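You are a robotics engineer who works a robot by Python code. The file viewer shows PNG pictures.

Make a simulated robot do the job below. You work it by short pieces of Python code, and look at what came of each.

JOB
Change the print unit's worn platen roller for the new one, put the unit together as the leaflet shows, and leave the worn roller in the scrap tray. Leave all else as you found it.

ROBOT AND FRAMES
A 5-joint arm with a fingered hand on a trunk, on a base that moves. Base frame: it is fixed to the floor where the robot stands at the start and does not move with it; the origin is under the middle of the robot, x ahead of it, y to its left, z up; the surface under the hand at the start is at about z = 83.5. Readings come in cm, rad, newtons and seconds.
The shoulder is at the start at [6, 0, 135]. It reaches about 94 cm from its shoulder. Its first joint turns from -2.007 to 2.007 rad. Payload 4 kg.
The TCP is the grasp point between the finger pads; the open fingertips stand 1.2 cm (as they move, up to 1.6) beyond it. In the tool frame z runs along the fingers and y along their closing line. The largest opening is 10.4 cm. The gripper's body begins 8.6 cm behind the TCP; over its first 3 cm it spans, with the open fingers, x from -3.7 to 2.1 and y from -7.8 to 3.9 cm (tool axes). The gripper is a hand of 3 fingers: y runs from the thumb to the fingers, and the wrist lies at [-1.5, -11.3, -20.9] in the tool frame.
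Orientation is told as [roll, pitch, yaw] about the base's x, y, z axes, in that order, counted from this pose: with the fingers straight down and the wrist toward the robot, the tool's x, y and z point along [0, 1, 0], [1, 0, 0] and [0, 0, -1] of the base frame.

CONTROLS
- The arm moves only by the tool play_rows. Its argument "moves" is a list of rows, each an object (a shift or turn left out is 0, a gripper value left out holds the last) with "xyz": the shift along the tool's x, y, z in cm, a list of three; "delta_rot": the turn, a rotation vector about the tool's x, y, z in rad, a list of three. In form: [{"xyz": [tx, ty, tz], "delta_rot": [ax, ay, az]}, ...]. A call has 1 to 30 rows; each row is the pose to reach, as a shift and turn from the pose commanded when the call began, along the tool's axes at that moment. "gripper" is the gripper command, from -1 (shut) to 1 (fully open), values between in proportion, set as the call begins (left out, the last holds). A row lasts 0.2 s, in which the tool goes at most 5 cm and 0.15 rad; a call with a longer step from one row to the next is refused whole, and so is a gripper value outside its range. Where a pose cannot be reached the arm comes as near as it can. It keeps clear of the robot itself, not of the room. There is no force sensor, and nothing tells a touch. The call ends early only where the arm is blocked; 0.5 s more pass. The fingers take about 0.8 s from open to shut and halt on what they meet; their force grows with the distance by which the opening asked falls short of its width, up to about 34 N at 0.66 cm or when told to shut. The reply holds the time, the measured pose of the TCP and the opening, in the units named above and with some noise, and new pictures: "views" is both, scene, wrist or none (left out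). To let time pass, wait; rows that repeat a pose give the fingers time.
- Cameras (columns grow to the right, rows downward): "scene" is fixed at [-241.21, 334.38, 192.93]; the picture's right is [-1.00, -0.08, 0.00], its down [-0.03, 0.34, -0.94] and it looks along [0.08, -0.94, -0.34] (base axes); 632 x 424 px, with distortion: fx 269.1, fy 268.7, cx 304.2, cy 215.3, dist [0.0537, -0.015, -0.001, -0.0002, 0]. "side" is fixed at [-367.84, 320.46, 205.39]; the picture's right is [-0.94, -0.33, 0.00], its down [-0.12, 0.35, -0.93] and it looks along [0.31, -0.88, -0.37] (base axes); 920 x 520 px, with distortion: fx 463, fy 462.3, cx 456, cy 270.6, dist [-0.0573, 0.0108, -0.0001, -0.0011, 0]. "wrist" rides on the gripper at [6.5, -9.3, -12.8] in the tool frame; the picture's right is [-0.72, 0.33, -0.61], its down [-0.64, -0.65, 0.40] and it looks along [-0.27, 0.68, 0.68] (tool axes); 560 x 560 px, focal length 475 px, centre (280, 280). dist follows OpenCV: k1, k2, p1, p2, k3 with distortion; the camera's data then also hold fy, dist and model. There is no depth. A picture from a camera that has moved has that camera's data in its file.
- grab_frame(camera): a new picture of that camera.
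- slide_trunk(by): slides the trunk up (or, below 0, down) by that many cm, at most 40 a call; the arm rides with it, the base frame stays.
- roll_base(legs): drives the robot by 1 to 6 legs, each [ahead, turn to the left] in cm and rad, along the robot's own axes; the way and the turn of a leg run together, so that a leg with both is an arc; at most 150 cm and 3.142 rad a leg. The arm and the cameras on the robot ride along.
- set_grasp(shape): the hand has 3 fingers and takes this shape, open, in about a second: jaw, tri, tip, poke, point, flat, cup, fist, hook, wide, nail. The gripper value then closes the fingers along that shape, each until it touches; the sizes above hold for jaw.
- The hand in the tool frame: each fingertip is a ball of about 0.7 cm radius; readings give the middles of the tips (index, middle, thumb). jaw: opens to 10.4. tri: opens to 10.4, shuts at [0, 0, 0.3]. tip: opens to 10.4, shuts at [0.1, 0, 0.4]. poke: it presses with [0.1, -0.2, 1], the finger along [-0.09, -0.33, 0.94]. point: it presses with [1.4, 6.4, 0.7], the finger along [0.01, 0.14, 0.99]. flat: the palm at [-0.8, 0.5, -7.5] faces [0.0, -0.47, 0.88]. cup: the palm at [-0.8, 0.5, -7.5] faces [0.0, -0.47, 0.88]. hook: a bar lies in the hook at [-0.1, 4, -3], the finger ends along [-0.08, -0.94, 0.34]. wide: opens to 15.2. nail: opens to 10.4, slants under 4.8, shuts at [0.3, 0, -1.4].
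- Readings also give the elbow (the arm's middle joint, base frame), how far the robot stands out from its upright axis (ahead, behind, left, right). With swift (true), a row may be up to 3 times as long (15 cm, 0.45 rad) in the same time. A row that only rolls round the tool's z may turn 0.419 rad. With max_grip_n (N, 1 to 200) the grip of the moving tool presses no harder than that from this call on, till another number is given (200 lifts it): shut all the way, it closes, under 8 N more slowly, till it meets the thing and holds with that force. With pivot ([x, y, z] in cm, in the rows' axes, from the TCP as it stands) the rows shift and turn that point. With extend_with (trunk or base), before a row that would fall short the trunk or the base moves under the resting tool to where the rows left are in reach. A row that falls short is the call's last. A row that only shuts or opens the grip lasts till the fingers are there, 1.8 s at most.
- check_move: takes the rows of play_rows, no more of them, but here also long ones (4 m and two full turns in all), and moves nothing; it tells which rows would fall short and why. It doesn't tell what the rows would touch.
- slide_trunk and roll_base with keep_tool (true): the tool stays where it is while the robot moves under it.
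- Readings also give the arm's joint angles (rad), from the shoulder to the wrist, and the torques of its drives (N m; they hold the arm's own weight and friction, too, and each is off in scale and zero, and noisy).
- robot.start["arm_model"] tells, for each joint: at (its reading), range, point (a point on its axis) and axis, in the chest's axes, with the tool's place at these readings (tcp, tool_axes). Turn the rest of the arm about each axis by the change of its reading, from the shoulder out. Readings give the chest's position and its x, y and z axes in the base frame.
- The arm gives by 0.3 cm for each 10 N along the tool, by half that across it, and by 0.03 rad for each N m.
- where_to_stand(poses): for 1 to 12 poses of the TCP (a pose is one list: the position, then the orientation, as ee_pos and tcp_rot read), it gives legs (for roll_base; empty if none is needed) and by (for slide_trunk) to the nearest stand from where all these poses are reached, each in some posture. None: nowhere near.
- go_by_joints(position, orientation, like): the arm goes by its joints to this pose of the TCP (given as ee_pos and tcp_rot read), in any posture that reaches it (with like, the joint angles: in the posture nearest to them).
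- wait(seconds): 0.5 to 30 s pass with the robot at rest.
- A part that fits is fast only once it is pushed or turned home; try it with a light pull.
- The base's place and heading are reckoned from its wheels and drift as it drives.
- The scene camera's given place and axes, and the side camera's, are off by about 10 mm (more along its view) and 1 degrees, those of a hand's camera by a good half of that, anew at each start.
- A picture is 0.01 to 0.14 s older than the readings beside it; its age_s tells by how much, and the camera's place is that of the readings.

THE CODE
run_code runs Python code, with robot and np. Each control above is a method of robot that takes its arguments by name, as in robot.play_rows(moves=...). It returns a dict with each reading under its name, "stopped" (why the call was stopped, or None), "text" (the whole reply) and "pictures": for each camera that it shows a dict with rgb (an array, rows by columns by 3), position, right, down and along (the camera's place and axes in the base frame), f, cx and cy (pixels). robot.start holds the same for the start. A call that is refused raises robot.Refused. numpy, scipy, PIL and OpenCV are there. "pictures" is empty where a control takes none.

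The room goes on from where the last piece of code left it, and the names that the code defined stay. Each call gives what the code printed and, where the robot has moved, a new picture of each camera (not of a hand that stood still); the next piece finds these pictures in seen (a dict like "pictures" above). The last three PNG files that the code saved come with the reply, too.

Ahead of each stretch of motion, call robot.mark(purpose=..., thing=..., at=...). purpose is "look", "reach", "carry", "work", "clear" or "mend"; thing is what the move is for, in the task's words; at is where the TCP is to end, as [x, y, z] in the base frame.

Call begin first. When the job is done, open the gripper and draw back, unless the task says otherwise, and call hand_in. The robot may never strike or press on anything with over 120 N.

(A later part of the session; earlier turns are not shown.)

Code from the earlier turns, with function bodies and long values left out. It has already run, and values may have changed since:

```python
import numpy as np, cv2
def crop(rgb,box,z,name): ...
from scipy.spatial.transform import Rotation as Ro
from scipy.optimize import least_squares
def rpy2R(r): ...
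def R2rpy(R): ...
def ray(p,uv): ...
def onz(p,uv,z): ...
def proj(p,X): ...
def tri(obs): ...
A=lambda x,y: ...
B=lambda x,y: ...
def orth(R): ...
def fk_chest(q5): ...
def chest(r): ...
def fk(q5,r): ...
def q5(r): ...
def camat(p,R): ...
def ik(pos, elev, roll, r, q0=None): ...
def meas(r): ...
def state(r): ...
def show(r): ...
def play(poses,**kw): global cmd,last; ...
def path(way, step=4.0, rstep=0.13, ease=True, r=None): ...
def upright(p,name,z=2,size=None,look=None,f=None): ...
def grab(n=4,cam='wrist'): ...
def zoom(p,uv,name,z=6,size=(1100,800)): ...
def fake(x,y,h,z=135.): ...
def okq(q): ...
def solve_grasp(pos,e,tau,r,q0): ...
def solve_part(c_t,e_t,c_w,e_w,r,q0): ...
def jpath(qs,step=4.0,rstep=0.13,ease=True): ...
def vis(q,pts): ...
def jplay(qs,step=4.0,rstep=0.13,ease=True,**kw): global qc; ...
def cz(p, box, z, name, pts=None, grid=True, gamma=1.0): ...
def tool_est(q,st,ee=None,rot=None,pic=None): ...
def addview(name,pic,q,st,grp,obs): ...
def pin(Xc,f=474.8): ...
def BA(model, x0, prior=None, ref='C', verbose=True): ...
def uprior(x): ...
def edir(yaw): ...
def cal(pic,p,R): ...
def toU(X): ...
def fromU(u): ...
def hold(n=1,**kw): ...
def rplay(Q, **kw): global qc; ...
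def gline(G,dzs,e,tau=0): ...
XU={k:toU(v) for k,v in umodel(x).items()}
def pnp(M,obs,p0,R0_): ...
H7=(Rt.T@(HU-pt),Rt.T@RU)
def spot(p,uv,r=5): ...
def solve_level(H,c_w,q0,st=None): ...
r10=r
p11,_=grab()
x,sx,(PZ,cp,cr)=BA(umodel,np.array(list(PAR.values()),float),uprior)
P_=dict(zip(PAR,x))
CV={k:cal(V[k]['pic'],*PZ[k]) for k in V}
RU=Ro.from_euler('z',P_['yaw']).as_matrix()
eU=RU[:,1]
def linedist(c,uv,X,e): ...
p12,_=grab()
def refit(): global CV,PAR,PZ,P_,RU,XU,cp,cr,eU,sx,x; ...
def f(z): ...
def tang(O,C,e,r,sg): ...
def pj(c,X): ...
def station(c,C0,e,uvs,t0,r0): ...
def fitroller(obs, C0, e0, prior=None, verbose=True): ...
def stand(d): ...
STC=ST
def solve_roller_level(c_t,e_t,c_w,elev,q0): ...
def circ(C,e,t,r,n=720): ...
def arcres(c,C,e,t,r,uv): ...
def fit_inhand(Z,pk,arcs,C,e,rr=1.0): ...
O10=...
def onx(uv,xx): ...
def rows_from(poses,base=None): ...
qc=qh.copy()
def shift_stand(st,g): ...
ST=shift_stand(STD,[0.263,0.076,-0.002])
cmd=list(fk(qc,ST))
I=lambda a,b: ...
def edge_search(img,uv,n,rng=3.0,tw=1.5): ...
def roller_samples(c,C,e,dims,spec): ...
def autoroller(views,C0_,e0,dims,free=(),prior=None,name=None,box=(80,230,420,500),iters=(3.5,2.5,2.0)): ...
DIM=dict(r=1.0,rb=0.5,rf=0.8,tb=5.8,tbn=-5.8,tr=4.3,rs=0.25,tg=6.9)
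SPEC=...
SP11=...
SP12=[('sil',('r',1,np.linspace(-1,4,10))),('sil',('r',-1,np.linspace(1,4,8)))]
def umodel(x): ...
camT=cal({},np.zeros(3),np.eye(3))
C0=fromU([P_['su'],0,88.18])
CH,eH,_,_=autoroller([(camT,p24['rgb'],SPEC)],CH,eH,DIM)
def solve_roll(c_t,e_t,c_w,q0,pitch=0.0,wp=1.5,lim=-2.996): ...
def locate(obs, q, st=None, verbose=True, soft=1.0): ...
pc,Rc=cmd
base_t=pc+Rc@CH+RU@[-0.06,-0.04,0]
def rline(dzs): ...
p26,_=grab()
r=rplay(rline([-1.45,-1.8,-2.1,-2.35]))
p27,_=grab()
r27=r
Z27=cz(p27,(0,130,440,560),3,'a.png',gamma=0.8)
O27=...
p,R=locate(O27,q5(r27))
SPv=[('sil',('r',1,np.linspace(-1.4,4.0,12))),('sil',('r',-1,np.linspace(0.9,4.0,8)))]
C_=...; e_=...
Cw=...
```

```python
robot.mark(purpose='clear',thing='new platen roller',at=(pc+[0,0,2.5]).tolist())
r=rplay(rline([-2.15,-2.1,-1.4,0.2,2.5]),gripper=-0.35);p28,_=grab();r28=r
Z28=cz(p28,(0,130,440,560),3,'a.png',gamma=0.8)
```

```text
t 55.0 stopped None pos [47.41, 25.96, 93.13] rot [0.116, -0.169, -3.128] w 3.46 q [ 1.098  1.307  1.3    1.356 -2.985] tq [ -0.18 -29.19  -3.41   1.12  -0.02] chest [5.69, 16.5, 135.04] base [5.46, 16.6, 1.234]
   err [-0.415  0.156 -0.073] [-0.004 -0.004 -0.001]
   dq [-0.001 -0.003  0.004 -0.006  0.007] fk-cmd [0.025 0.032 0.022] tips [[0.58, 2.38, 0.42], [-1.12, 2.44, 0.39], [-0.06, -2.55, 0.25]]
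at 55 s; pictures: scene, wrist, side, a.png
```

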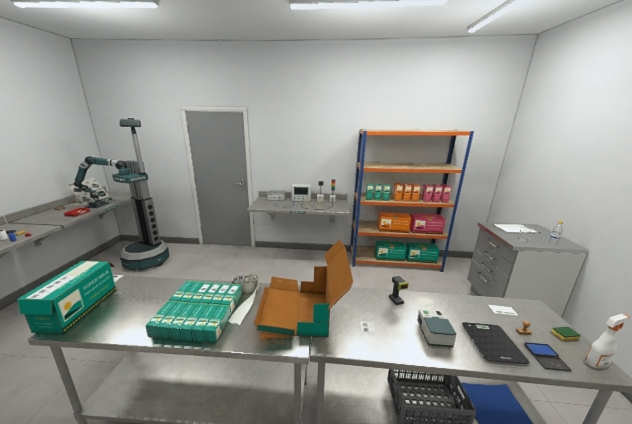

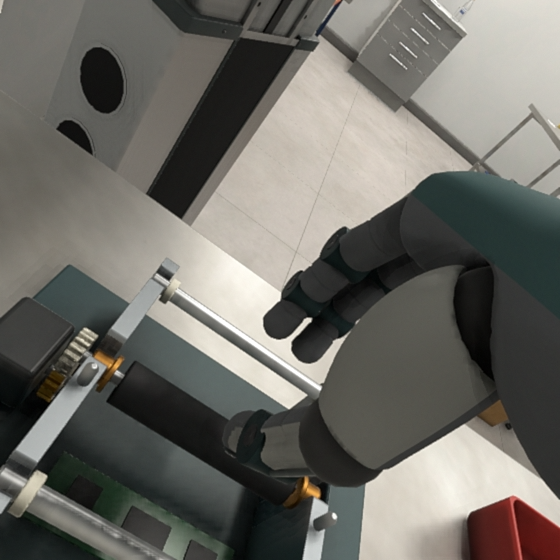

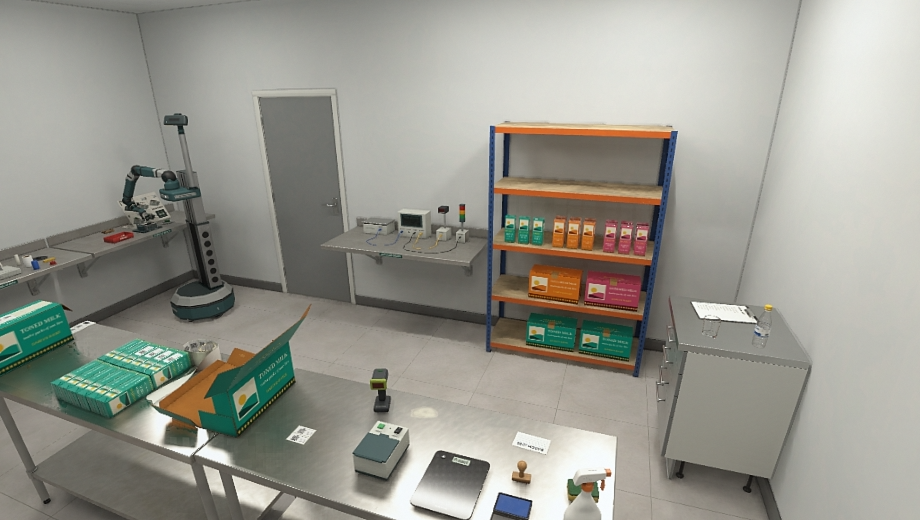

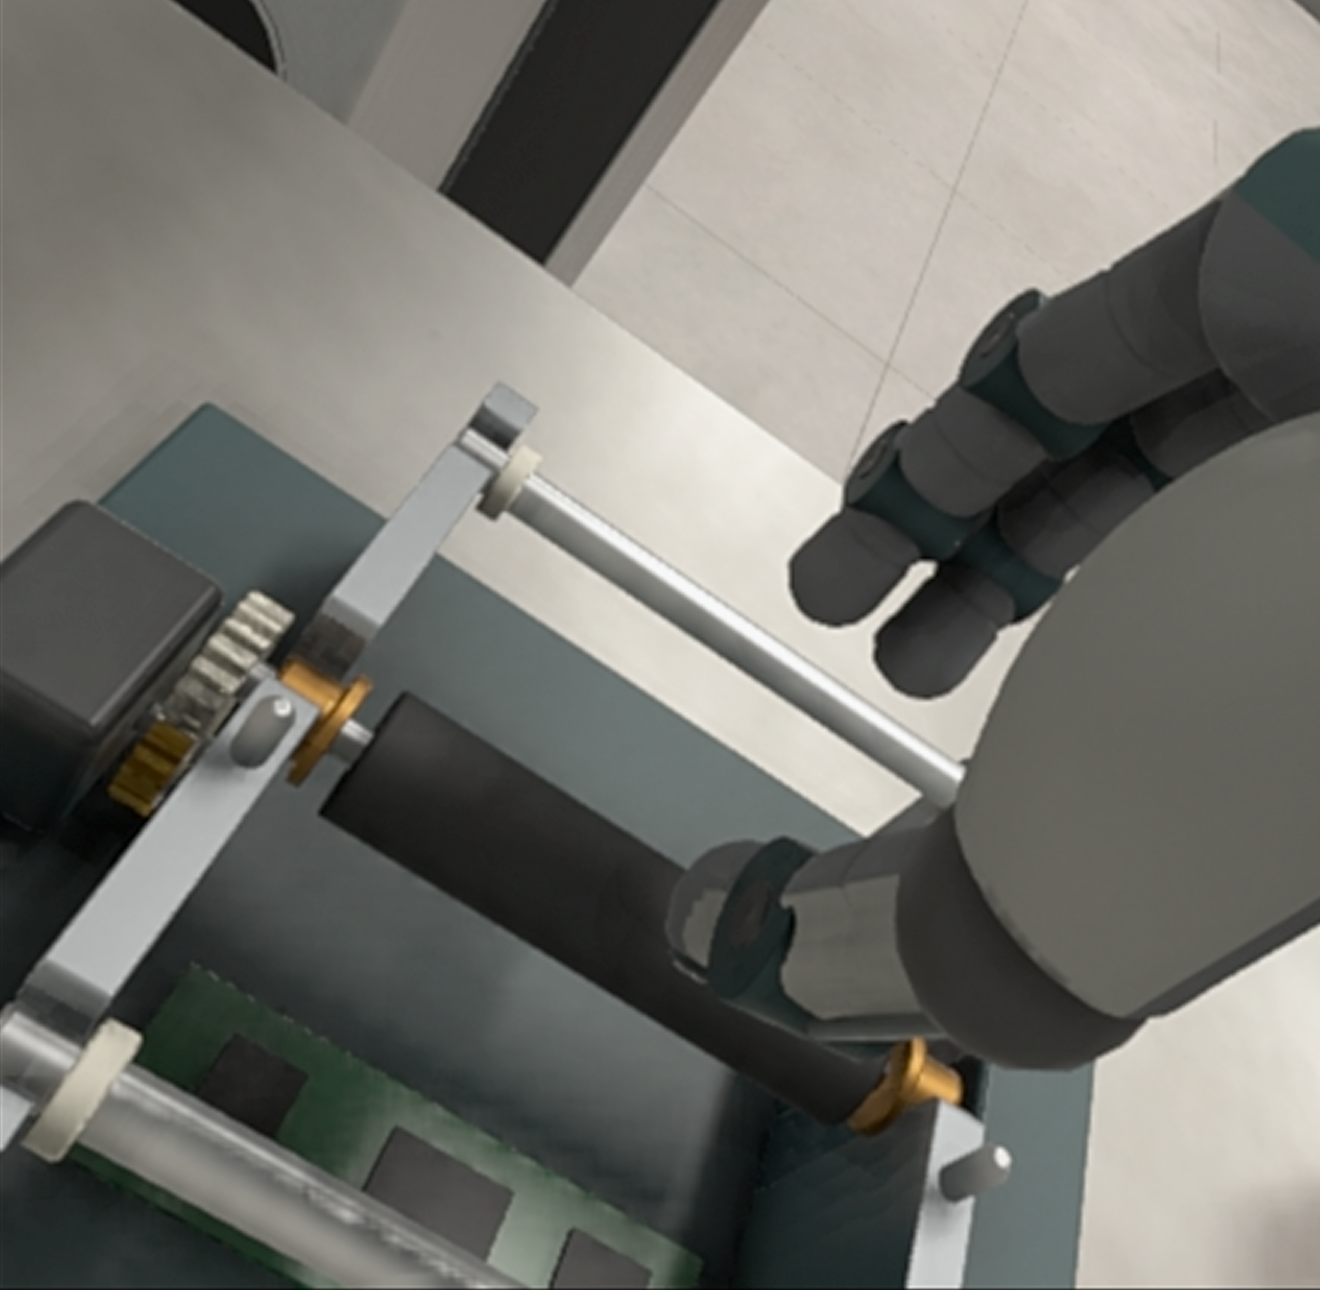

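```python
O28={k:Z28(*v) for k,v in dict(bFR=(207,400),fpRo=(498,380),fpRi=(539,407),cFR=(509,482),cBR=(83,1091),pinR=(281,706),pinL=(1001,1159),sLBi=(939,1100),sLBo=(984,1124),j5=(234,1033),j4=(309,1076),j3=(398,1126),j2=(515,1193),j1=(571,1227),j0=(651,1274)).items()}
p,R=locate(O28,q5(r28));c28=cal(p28,p,R)
SP28=[('sil',('r',1,np.linspace(0.3,4.0,10))),('sil',('r',-1,np.linspace(-3.3,4.0,18)))]
C_,e_,_,_=autoroller([(c28,p28['rgb'],SP28)],C0,-eU,DIM,prior=lambda C,e:[(toU(C)[1])*50,(toU(C)[0]+0.45)*200,(RU.T@e)[0]*2000],name='a.png',box=(40,300,360,560))
for t in (5.4,0,-5.4):print(t,toU(C_+t*e_))
HM={k:XU[k]-[0,0,P_['zh']] for k in ('hBL','hBR','hFL','hFR','P0','P1','L1','finL','ribL')};HM['hole']=np.array([1.40,5.41,0])
H10=pnp(HM,O10,H7[0]+[0,0,3],H7[1]);p,R=fk(q5(r10),STC);HP=p+R@H10[0];HR=Ro.from_euler('z',Ro.from_matrix(R@H10[1]).as_euler('xyz')[2]).as_matrix();print(HP)
GH=HP+HR@[-0.42,0.1,1.8]
qp,e=solve_grasp(GH+[0,0,4.3],HR[:,1],0,ST,np.array([1.7,1.2,2,-.8,0]));print(qp,R2rpy(fk(qp,ST)[1]))
q_a=ik(np.array([48,23,96.]),2.05,-2.5,ST,qc)[0]
q_b=ik(np.array([49,13,96.5]),1.5,-1.35,ST,q_a)[0]
q_c=ik(np.array([49.5,5,94]),1.05,-0.35,ST,q_b)[0]
P=jpath([qc,q_a,q_b,q_c,qp],step=4,rstep=0.142);print(len(P))
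for p,R in P[::3]+P[-1:]:print(p,'low',min((p+R@t)[2] for t in ([.6,2.4,.4],[-1.1,2.4,.4],[0,-2.6,.3],[1,4,-3.3],[-1.5,4,-3.3],[0,-3.7,-2])).round(1),'cam',p+R@cp)
```

```text
shift [ 0.006 -0.05  -0.032  0.003 -0.     0.001] res {'bFR': [0.1, 0.2], 'fpRo': [0.9, 0.3], 'fpRi': [-0.4, 0.0], 'cFR': [0.1, -0.2], 'cBR': [-0.1, 0.2], 'pinR': [-0.3, 0.1], 'pinL': [0.3, -0.5], 'sLBi': [0.9, -0.4], 'sLBo': [-0.5, 0.1], 'j5': [0.6, 0.2], 'j4': [-0.7, -0.4], 'j3': [-0.3, 0.3], 'j2': [-0.8, -0.2], 'j1': [0.7, 0.1], 'j0': [-0.1, 0.1]}
C [48.118 25.646 88.103] e [ 0.021 -1.    -0.002] {} sd [0.002 0.006 0.006 0.    0.003] rms 0.1
5.4 [-0.45  -5.4   88.094]
0 [-0.45   0.    88.103]
-5.4 [-0.45   5.4   88.112]
  res {'hBL': [-0.1, -0.2], 'hFL': [0.2, 0.3], 'hFR': [-0.1, 0.3], 'P0': [-0.2, -0.6], 'P1': [-0.2, -0.0], 'hole': [-0.1, -0.5], 'finL': [0.1, 0.2], 'ribL': [0.3, 0.5]} sd [0.011 0.02  0.035 0.007 0.004 0.003]
[50.054  3.01  84.331]
[ 1.696  1.104  2.07  -0.678 -0.016] [-0.01  -0.    -0.447]
32
[47.926 25.519 93.586] low 93.0 cam [ 59.275  20.526 106.722]
[47.966 24.3   95.175] low 94.4 cam [ 55.827  19.26  110.637]
[48.085 22.67  96.021] low 94.7 cam [ 51.75   18.059 113.097]
[48.571 20.335 96.433] low 94.7 cam [ 48.03   16.917 114.162]
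[48.933 17.324 96.906] low 95.1 cam [ 44.789  16.034 114.44 ]
[49.038 14.243 96.836] low 95.1 cam [ 42.459  15.77  113.59 ]
[48.772 11.658 95.945] low 94.2 cam [ 41.069  16.081 111.673]
[48.13   9.245 94.879] low 93.3 cam [ 40.508  16.145 109.731]
[48.285  6.947 94.131] low 92.9 cam [ 41.189  15.686 108.258]
[49.756  4.662 93.927] low 93.1 cam [ 43.012  14.617 107.406]
[49.794  3.53  91.288] low 90.8 cam [ 43.702  13.888 104.775]
[49.718  3.282 90.431] low 90.0 cam [ 43.787  13.679 103.959]
at 55 s; pictures: a.png
```

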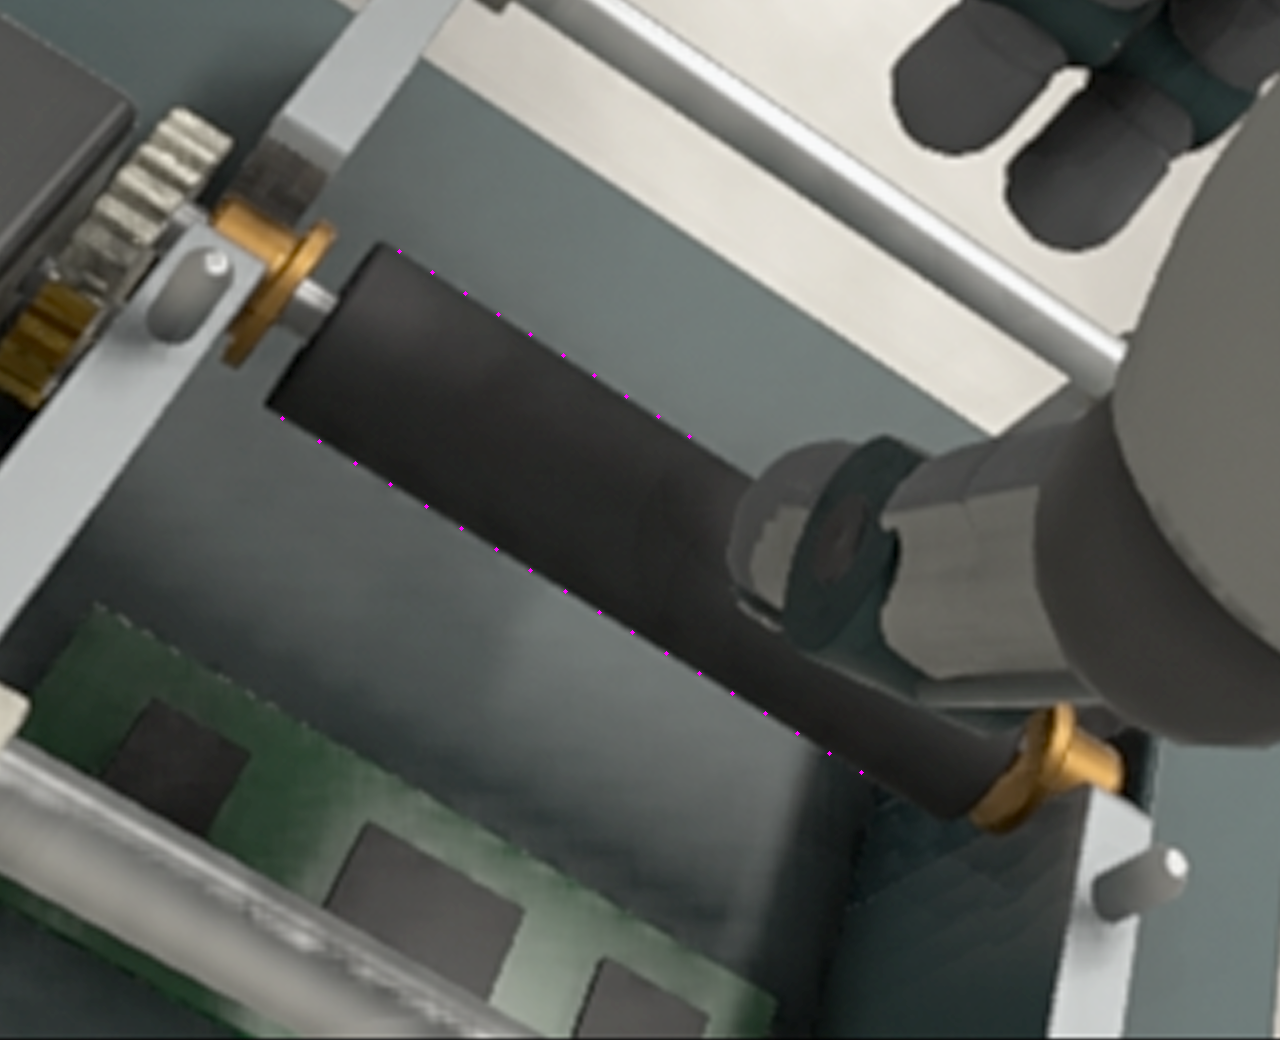

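```python
P=jpath([qc,q_a,q_b,q_c,qp],step=2.5,rstep=0.142,ease=False);print(len(P))
rw=rows_from(P);print(np.linalg.norm(np.diff([[0,0,0]]+[a['delta_rot'] for a in rw],axis=0),axis=1))
ck=robot.check_move(moves=rw)['text'];print(ck)
if 'every row' in ck and len(P)<=30:
    robot.mark(purpose='reach',thing='print head (green PULL grip)',at=GH.tolist())
    r=play(P);qc=qp.copy();print(q5(r)-qc);p29,_=grab();r29=r
    Z29=cz(p29,(0,130,420,560),3,'a.png',gamma=0.8)
```

```text
28
[0.139 0.139 0.138 0.136 0.133 0.134 0.136 0.137 0.138 0.14  0.14  0.141 0.141 0.141 0.141 0.14  0.14  0.141 0.142 0.143 0.146 0.149 0.153 0.16
 0.169 0.173 0.174 0.183]
every row is in reach
fingertips at the last pose, as now bent (base frame): [[51.7, 2.7, 90.0], [51.0, 1.1, 90.0], [47.0, 4.3, 90.1]]
t 60.9 stopped None pos [49.38, 3.24, 90.35] rot [-0.008, -0.002, -0.448] w 3.43 q [ 1.696  1.107  2.072 -0.684 -0.012] tq [ -0.65 -24.96  -1.25  -0.84  -0.06] chest [5.67, 16.47, 135.05] base [5.46, 16.6, 1.234]
   err [-0.338 -0.042 -0.081] [ 0.001 -0.003 -0.001]
[ 0.     0.003  0.002 -0.006  0.004]
at 61 s; pictures: scene, wrist, side, a.png
```

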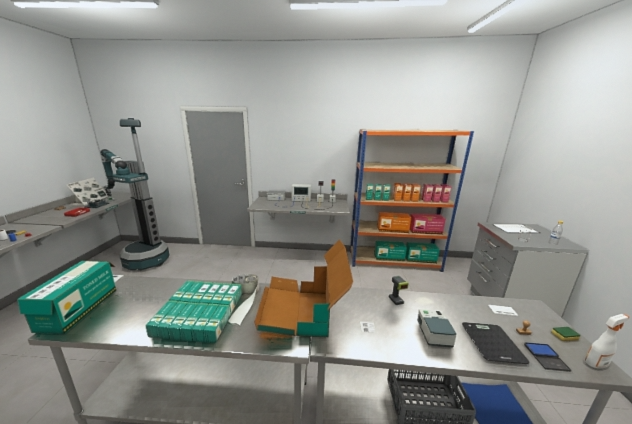

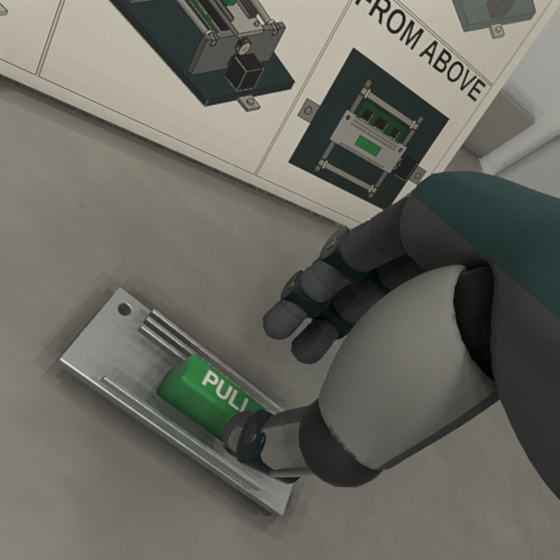

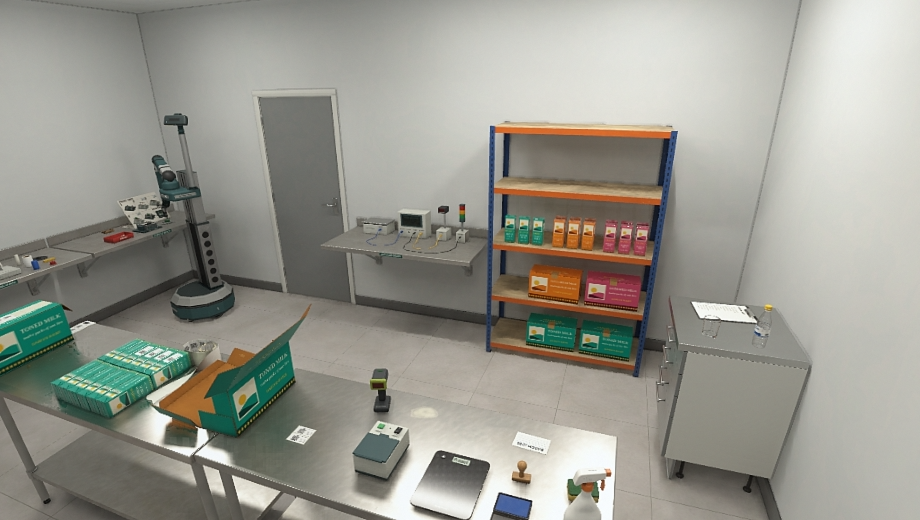

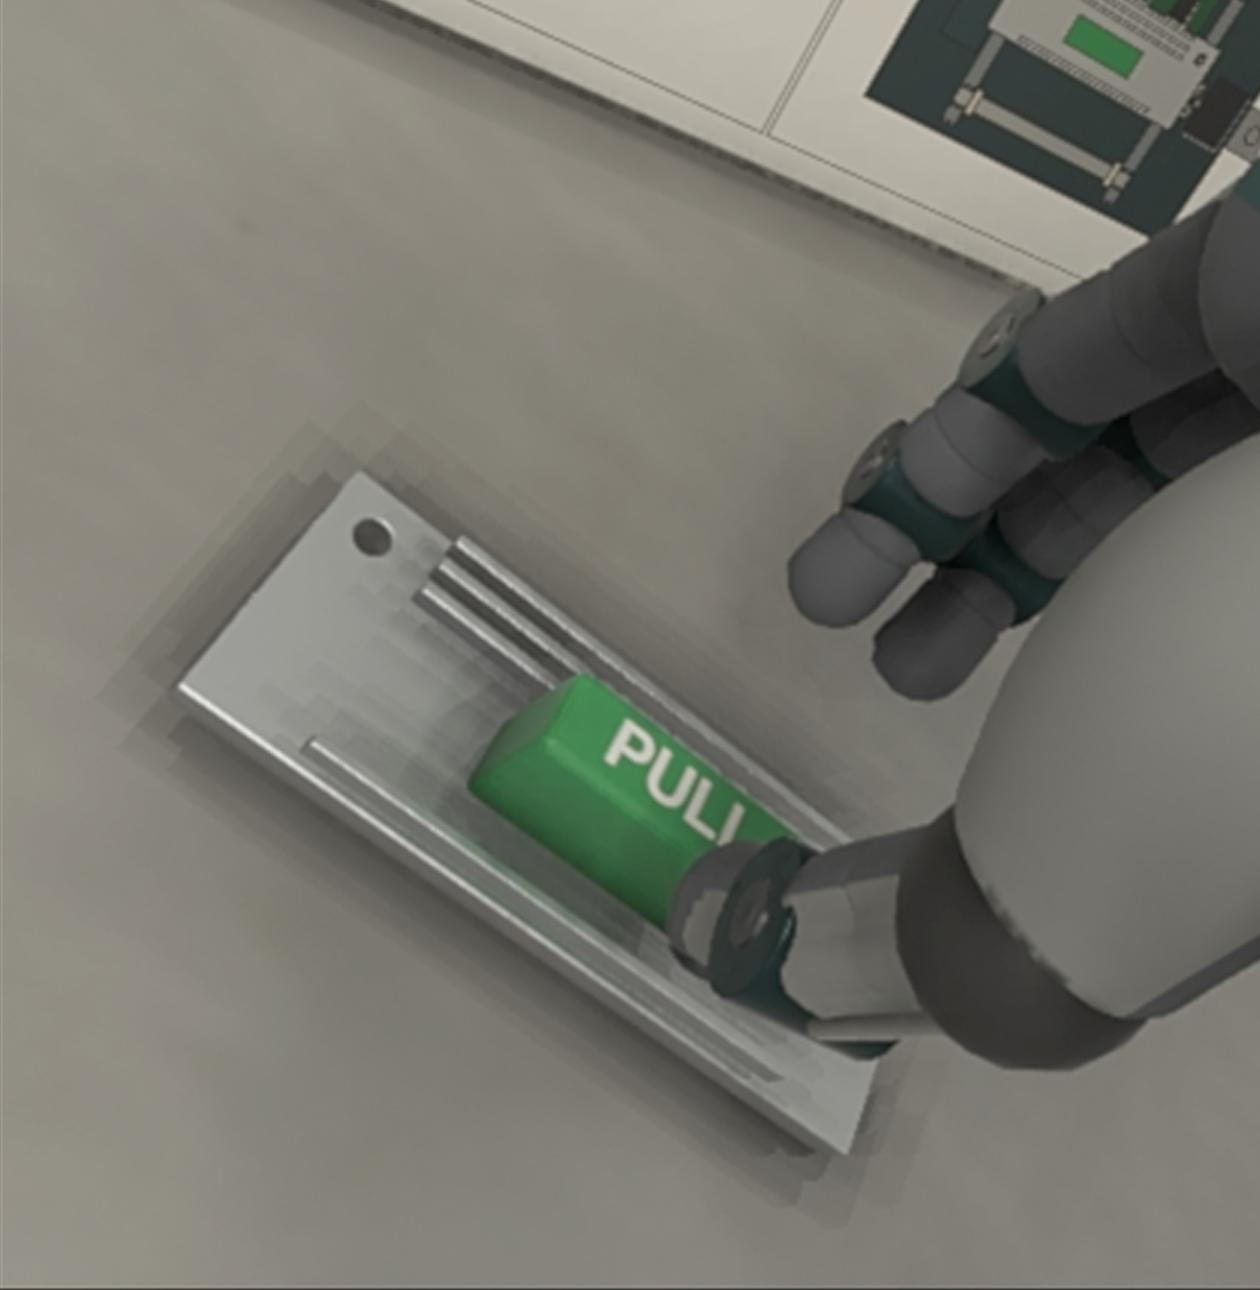

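```python
O29={k:Z29(*v) for k,v in dict(hBL=(358,468),hFL=(178,686),hFR=(850,1148),P0=(606,760),P1=(626,718),hole=(372,536),finL=(424,589),ribL=(311,740)).items()}
H29=pnp(HM,O29,H7[0]+[0,0,4],H7[1]);p,R=fk(q5(r29),ST);HP=p+R@H29[0];eu=Ro.from_matrix(R@H29[1]).as_euler('xyz');print(HP,eu)
HR=Ro.from_euler('z',eu[2]).as_matrix()
q2,e=solve_grasp(fromU([-.42,.1,92]),eU,0,ST,np.array([1.2,1,2.2,-.8,0]));print('at unit',R2rpy(fk(q2,ST)[1]))
GH=HP+HR@[-0.36,0.15,1.83]
for dy in (0,-0.03,-0.05):
    q,e=solve_grasp(GH,edir(eu[2]+dy),0,ST,qc);print(dy,R2rpy(fk(q,ST)[1]))
```

```text
res {'hBL': [-0.1, 0.0], 'hFL': [-0.0, -0.3], 'hFR': [-0.0, 0.2], 'P0': [-0.6, -0.2], 'P1': [0.1, -0.1], 'hole': [-0.3, -0.4], 'finL': [0.2, -0.0], 'ribL': [0.7, 0.8]} sd [0.011 0.022 0.039 0.007 0.005 0.003]
[50.177  3.061 84.295] [-0.004 -0.003 -0.446]
at unit [0.017 0.    0.021]
0 [-0.008  0.    -0.446]
-0.03 [ 0.013  0.    -0.476]
-0.05 [ 0.026  0.    -0.496]
at 61 s; pictures: none, as the robot has not moved
```

```python
eG=edir(eu[2]-0.04)
r=rplay(gline(GH,[2.8,1.4,0.45,0],eG))
r=hold(1,gripper=-1,max_grip_n=18);print(r['fingertips']);p30,_=grab();r30=r
Z30=cz(p30,(0,130,420,560),3,'a.png',gamma=0.8)
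```

```text
t 62.1 stopped None pos [49.48, 3.22, 86.13] rot [0.019, -0.002, -0.485] w 3.43 q [ 1.698  1.237  1.974 -0.716  0.033] tq [  0.12 -24.71  -0.95  -0.76  -0.04] chest [5.65, 16.49, 135.05] base [5.46, 16.6, 1.234]
   err [-0.436 -0.131  0.005] [-0.001 -0.002  0.001]
   dq [ 0.002  0.001  0.002 -0.004  0.001] fk-cmd [-0.11  -0.035 -0.045] tips [[0.58, 2.38, 0.42], [-1.12, 2.44, 0.39], [-0.06, -2.55, 0.25]]
t 63.6 stopped None pos [49.46, 3.24, 86.16] rot [0.019, -0.002, -0.485] w 1.81 q [ 1.698  1.236  1.974 -0.716  0.033] tq [ -0.81 -24.59  -1.31  -0.64   0.02] chest [5.64, 16.48, 135.05] base [5.46, 16.6, 1.234]
   err [-0.456 -0.111  0.035] [-0.001 -0.002  0.001]
[[0.66, 0.93, 0.14], [-1.18, 1.89, 0.53], [0.14, -1.35, 0.21]]
at 64 s; pictures: scene, wrist, side, a.png
```

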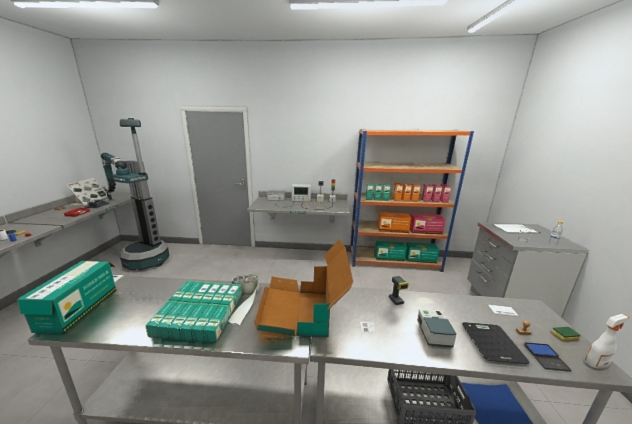

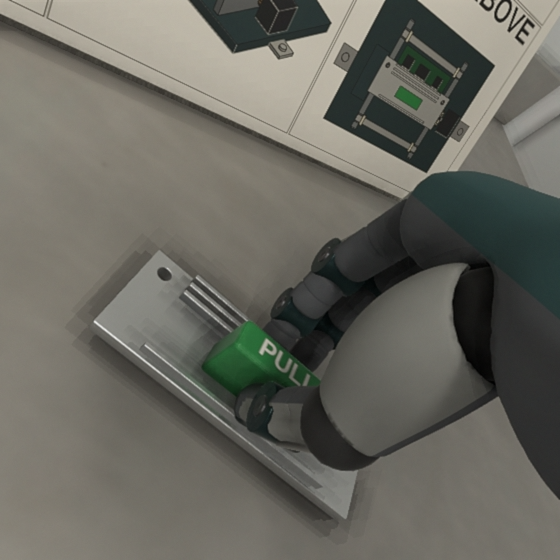

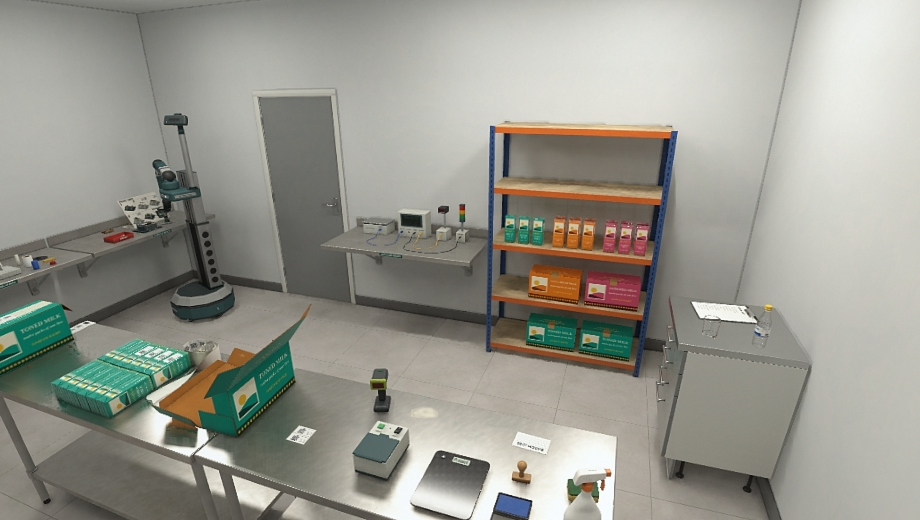

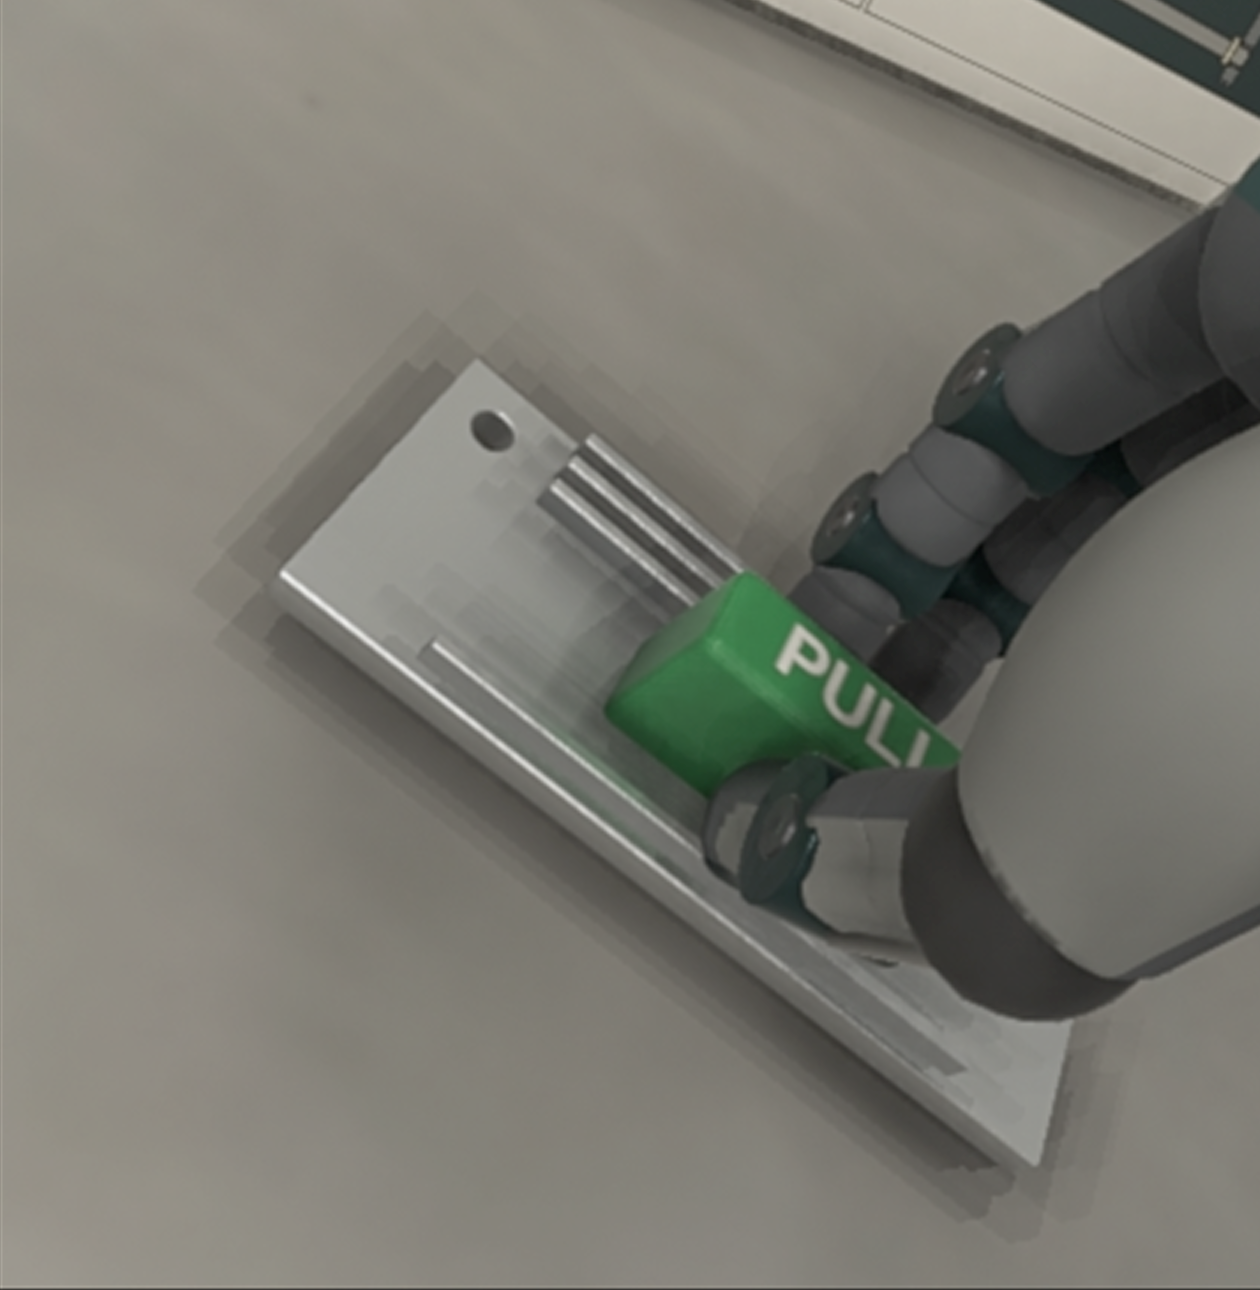

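```python
O30={k:Z30(*v) for k,v in dict(hBL=(478,357),hFL=(279,573),hFR=(1038,1160),P0=(776,668),P1=(799,624),hole=(492,430),finL=(554,483),ribL=(435,642)).items()}
H30=pnp(HM,O30,*H7);p,R=fk(q5(r30),ST);HP=p+R@H30[0];eu=Ro.from_matrix(R@H30[1]).as_euler('xyz');print(HP,eu)
HR=Ro.from_euler('z',eu[2]).as_matrix();print('tcp in head frame',HR.T@(p-HP))
GH2=HP+HR@[-0.30,0.15,2.13];print(GH2-GH)
robot.mark(purpose='mend',thing='print head: grip it with all three fingers',at=GH2.tolist())
q,e=solve_grasp(GH2,eG,0,ST,qc)
r=rplay([qc,q],gripper=-0.45)
r=hold(1,gripper=-1);print(r['fingertips']);p31,_=grab();r31=r
Z31=cz(p31,(0,130,420,560),3,'a.png',gamma=0.8)
```

```text
res {'hBL': [-0.6, -0.3], 'hFL': [0.4, -0.6], 'hFR': [0.2, 0.1], 'P0': [0.0, -0.1], 'P1': [-0.6, -0.0], 'hole': [-0.0, -0.6], 'finL': [0.5, 0.8], 'ribL': [-0.0, 0.7]} sd [0.01  0.019 0.026 0.006 0.004 0.002]
[50.146  3.161 84.315] [ 0.001  0.042 -0.529]
tcp in head frame [-0.322 -0.033  1.811]
[0.046 0.09  0.319]
t 65.1 stopped None pos [49.48, 3.35, 86.4] rot [0.021, -0.002, -0.485] w 2.8 q [ 1.696  1.229  1.981 -0.716  0.033] tq [  0.02 -25.83  -0.77  -0.62  -0.06] chest [5.66, 16.49, 135.04] base [5.46, 16.6, 1.234]
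   err [-0.482 -0.091 -0.045] [-0.001 -0.002  0.001]
   dq [ 0.002  0.003  0.001 -0.006 -0.002] fk-cmd [-0.122 -0.039 -0.086] tips [[0.71, 1.74, 0.34], [-1.18, 2.3, 0.54], [0.0, -1.99, 0.37]]
t 66.4 stopped None pos [49.46, 3.35, 86.42] rot [0.021, 0.0, -0.485] w 0.78 q [ 1.696  1.229  1.983 -0.716  0.033] tq [ -0.49 -25.75  -1.61  -0.85  -0.02] chest [5.66, 16.48, 135.04] base [5.46, 16.6, 1.234]
   err [-0.502 -0.091 -0.025] [ 0.    -0.     0.001]
[[0.55, 1.11, 0.36], [-1.09, 0.98, 0.35], [-0.02, -1.28, 0.31]]
at 66 s; pictures: scene, wrist, side, a.png
```

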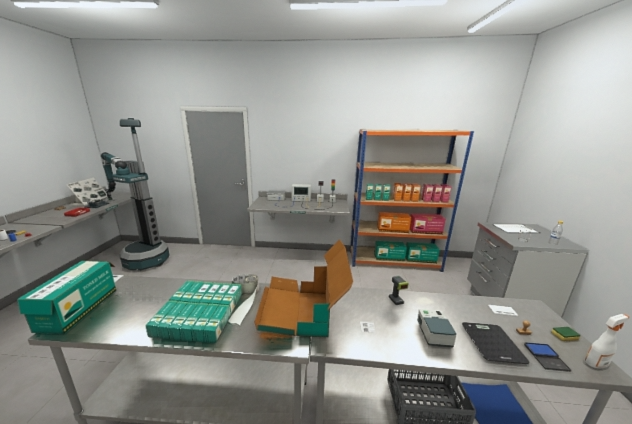

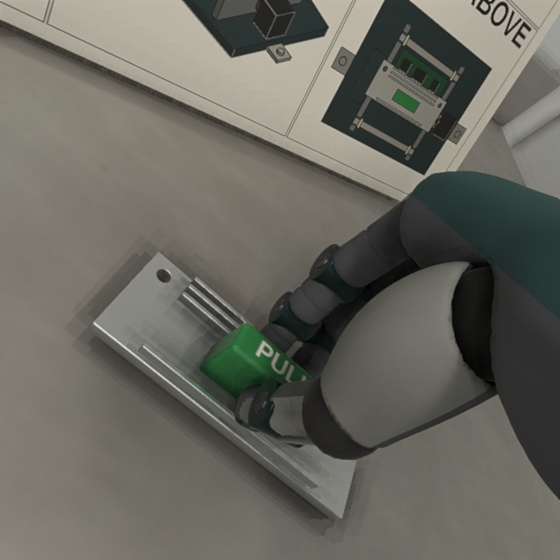

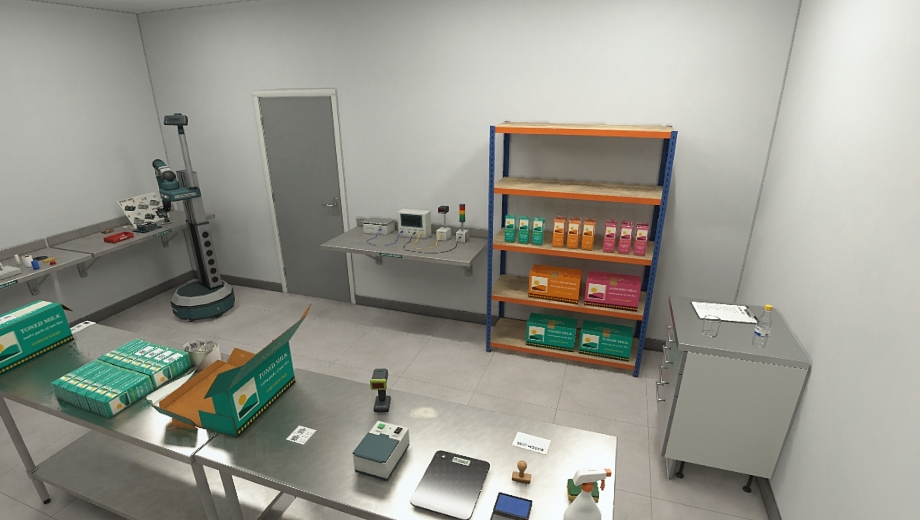

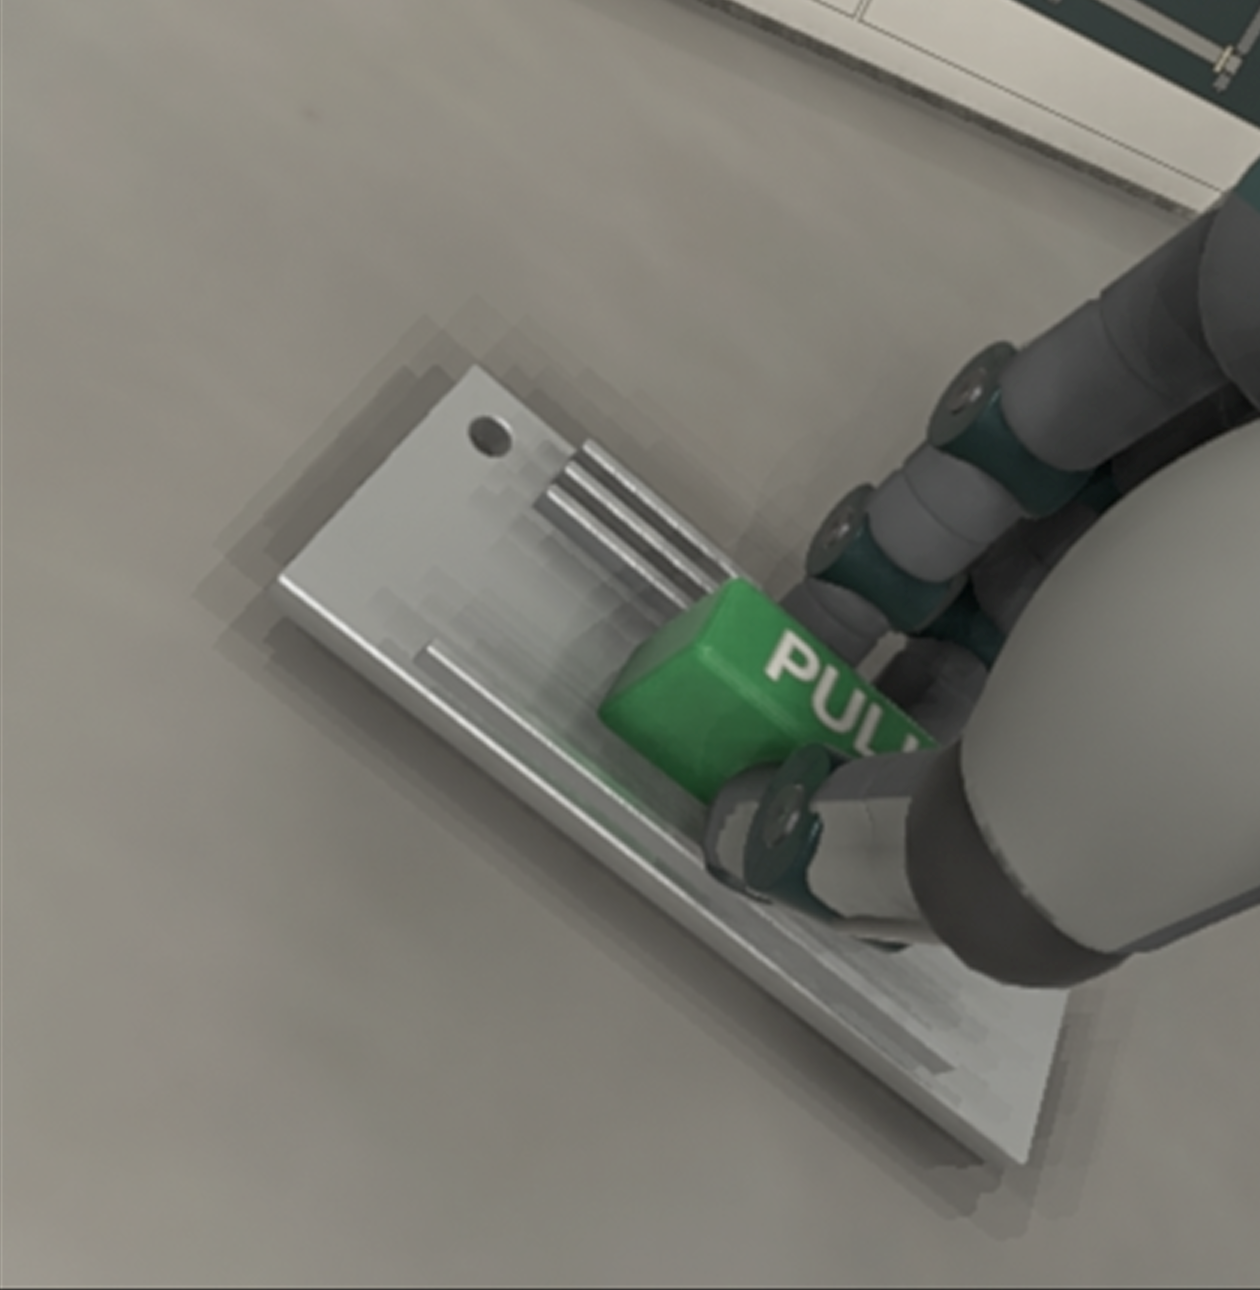

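```python
O31={k:Z31(*v) for k,v in dict(hBL=(475,362),hFL=(278,579),hFR=(1028,1159),P0=(765,675),P1=(788,631),hole=(490,436),finL=(551,489),ribL=(431,647)).items()}
H31=pnp(HM,O31,*H7);p,R=fk(q5(r31),ST);print(p+R@H31[0],Ro.from_matrix(R@H31[1]).as_euler('xyz'))
HU=fromU([0,0,P_['zh']])
def solve_head(H,c_w,q0,dyaw=0.,wy=3.):
    Rt=Ro.from_euler('z',P_['yaw']+dyaw).as_matrix()
    def f(q):
        p,R=fk(q,ST);e=Ro.from_matrix(Rt.T@R@H[1]).as_rotvec();return np.r_[10*(p+R@H[0]-c_w),30*e*[1,1,wy]]
    o=least_squares(f,q0);p,R=fk(o.x,ST);print('q',o.x,'rot err',Ro.from_matrix(Rt.T@R@H[1]).as_rotvec());return o.x
qT=solve_head(H31,HU+[0,0,3.0],np.array([1.2,1,2.2,-.8,0]))
Q=gline(GH2,[2.5],eG)+[solve_level(H31,np.array(c),qc)[0] for c in ([50.1,5.5,92.],[49.3,15,94.2])]+[qT]
robot.mark(purpose='carry',thing='print head onto its pins',at=(fk(qT,ST)[0]-[0,0,3]).tolist())
P=jpath([qc]+Q,step=3.0)
for p,R in P:print(p+R@H31[0],end=' ')
```

```text
res {'hBL': [0.0, 0.1], 'hFL': [0.1, -0.5], 'hFR': [-0.0, -0.1], 'P0': [0.2, -0.3], 'P1': [-0.2, -0.2], 'hole': [0.0, -0.6], 'finL': [0.2, 0.7], 'ribL': [-0.3, 0.8]} sd [0.01  0.019 0.027 0.006 0.004 0.002]
[50.081  3.253 84.273] [-0.004  0.024 -0.53 ]
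q [ 1.188  0.956  2.329 -0.812 -0.019] rot err [-0.035 -0.001 -0.003]
[50.31   3.241 86.416] [50.374  3.64  89.174] [50.203  5.189 91.784] [49.572  7.76  92.908] [49.208 11.327 93.773] [49.28  14.849 94.194] [49.6   17.961 94.25 ] [49.578 20.935 94.109] [49.189 23.571 93.724] [48.568 25.66  93.187]
at 66 s; pictures: none, as the robot has not moved
```

```python
r=play(P);qc=qT.copy();print(q5(r)-qc,r['fingertips']);p32,_=grab();r32=r
Z32=cz(p32,(0,130,420,560),3,'a.png',gamma=0.8)
```

```text
t 69.5 stopped None pos [47.76, 25.64, 95.16] rot [-0.009, -0.023, 0.063] w 0.71 q [ 1.187  0.958  2.328 -0.815 -0.014] tq [ -0.51 -22.41  -0.73  -1.    -0.01] chest [5.67, 16.49, 135.04] base [5.46, 16.6, 1.234]
   err [-0.36  -0.074 -0.075] [0.003 0.    0.   ]
[-0.001  0.002 -0.001 -0.003  0.005] [[0.55, 1.11, 0.36], [-1.08, 0.93, 0.45], [-0.02, -1.28, 0.31]]
at 70 s; pictures: scene, wrist, side, a.png
```

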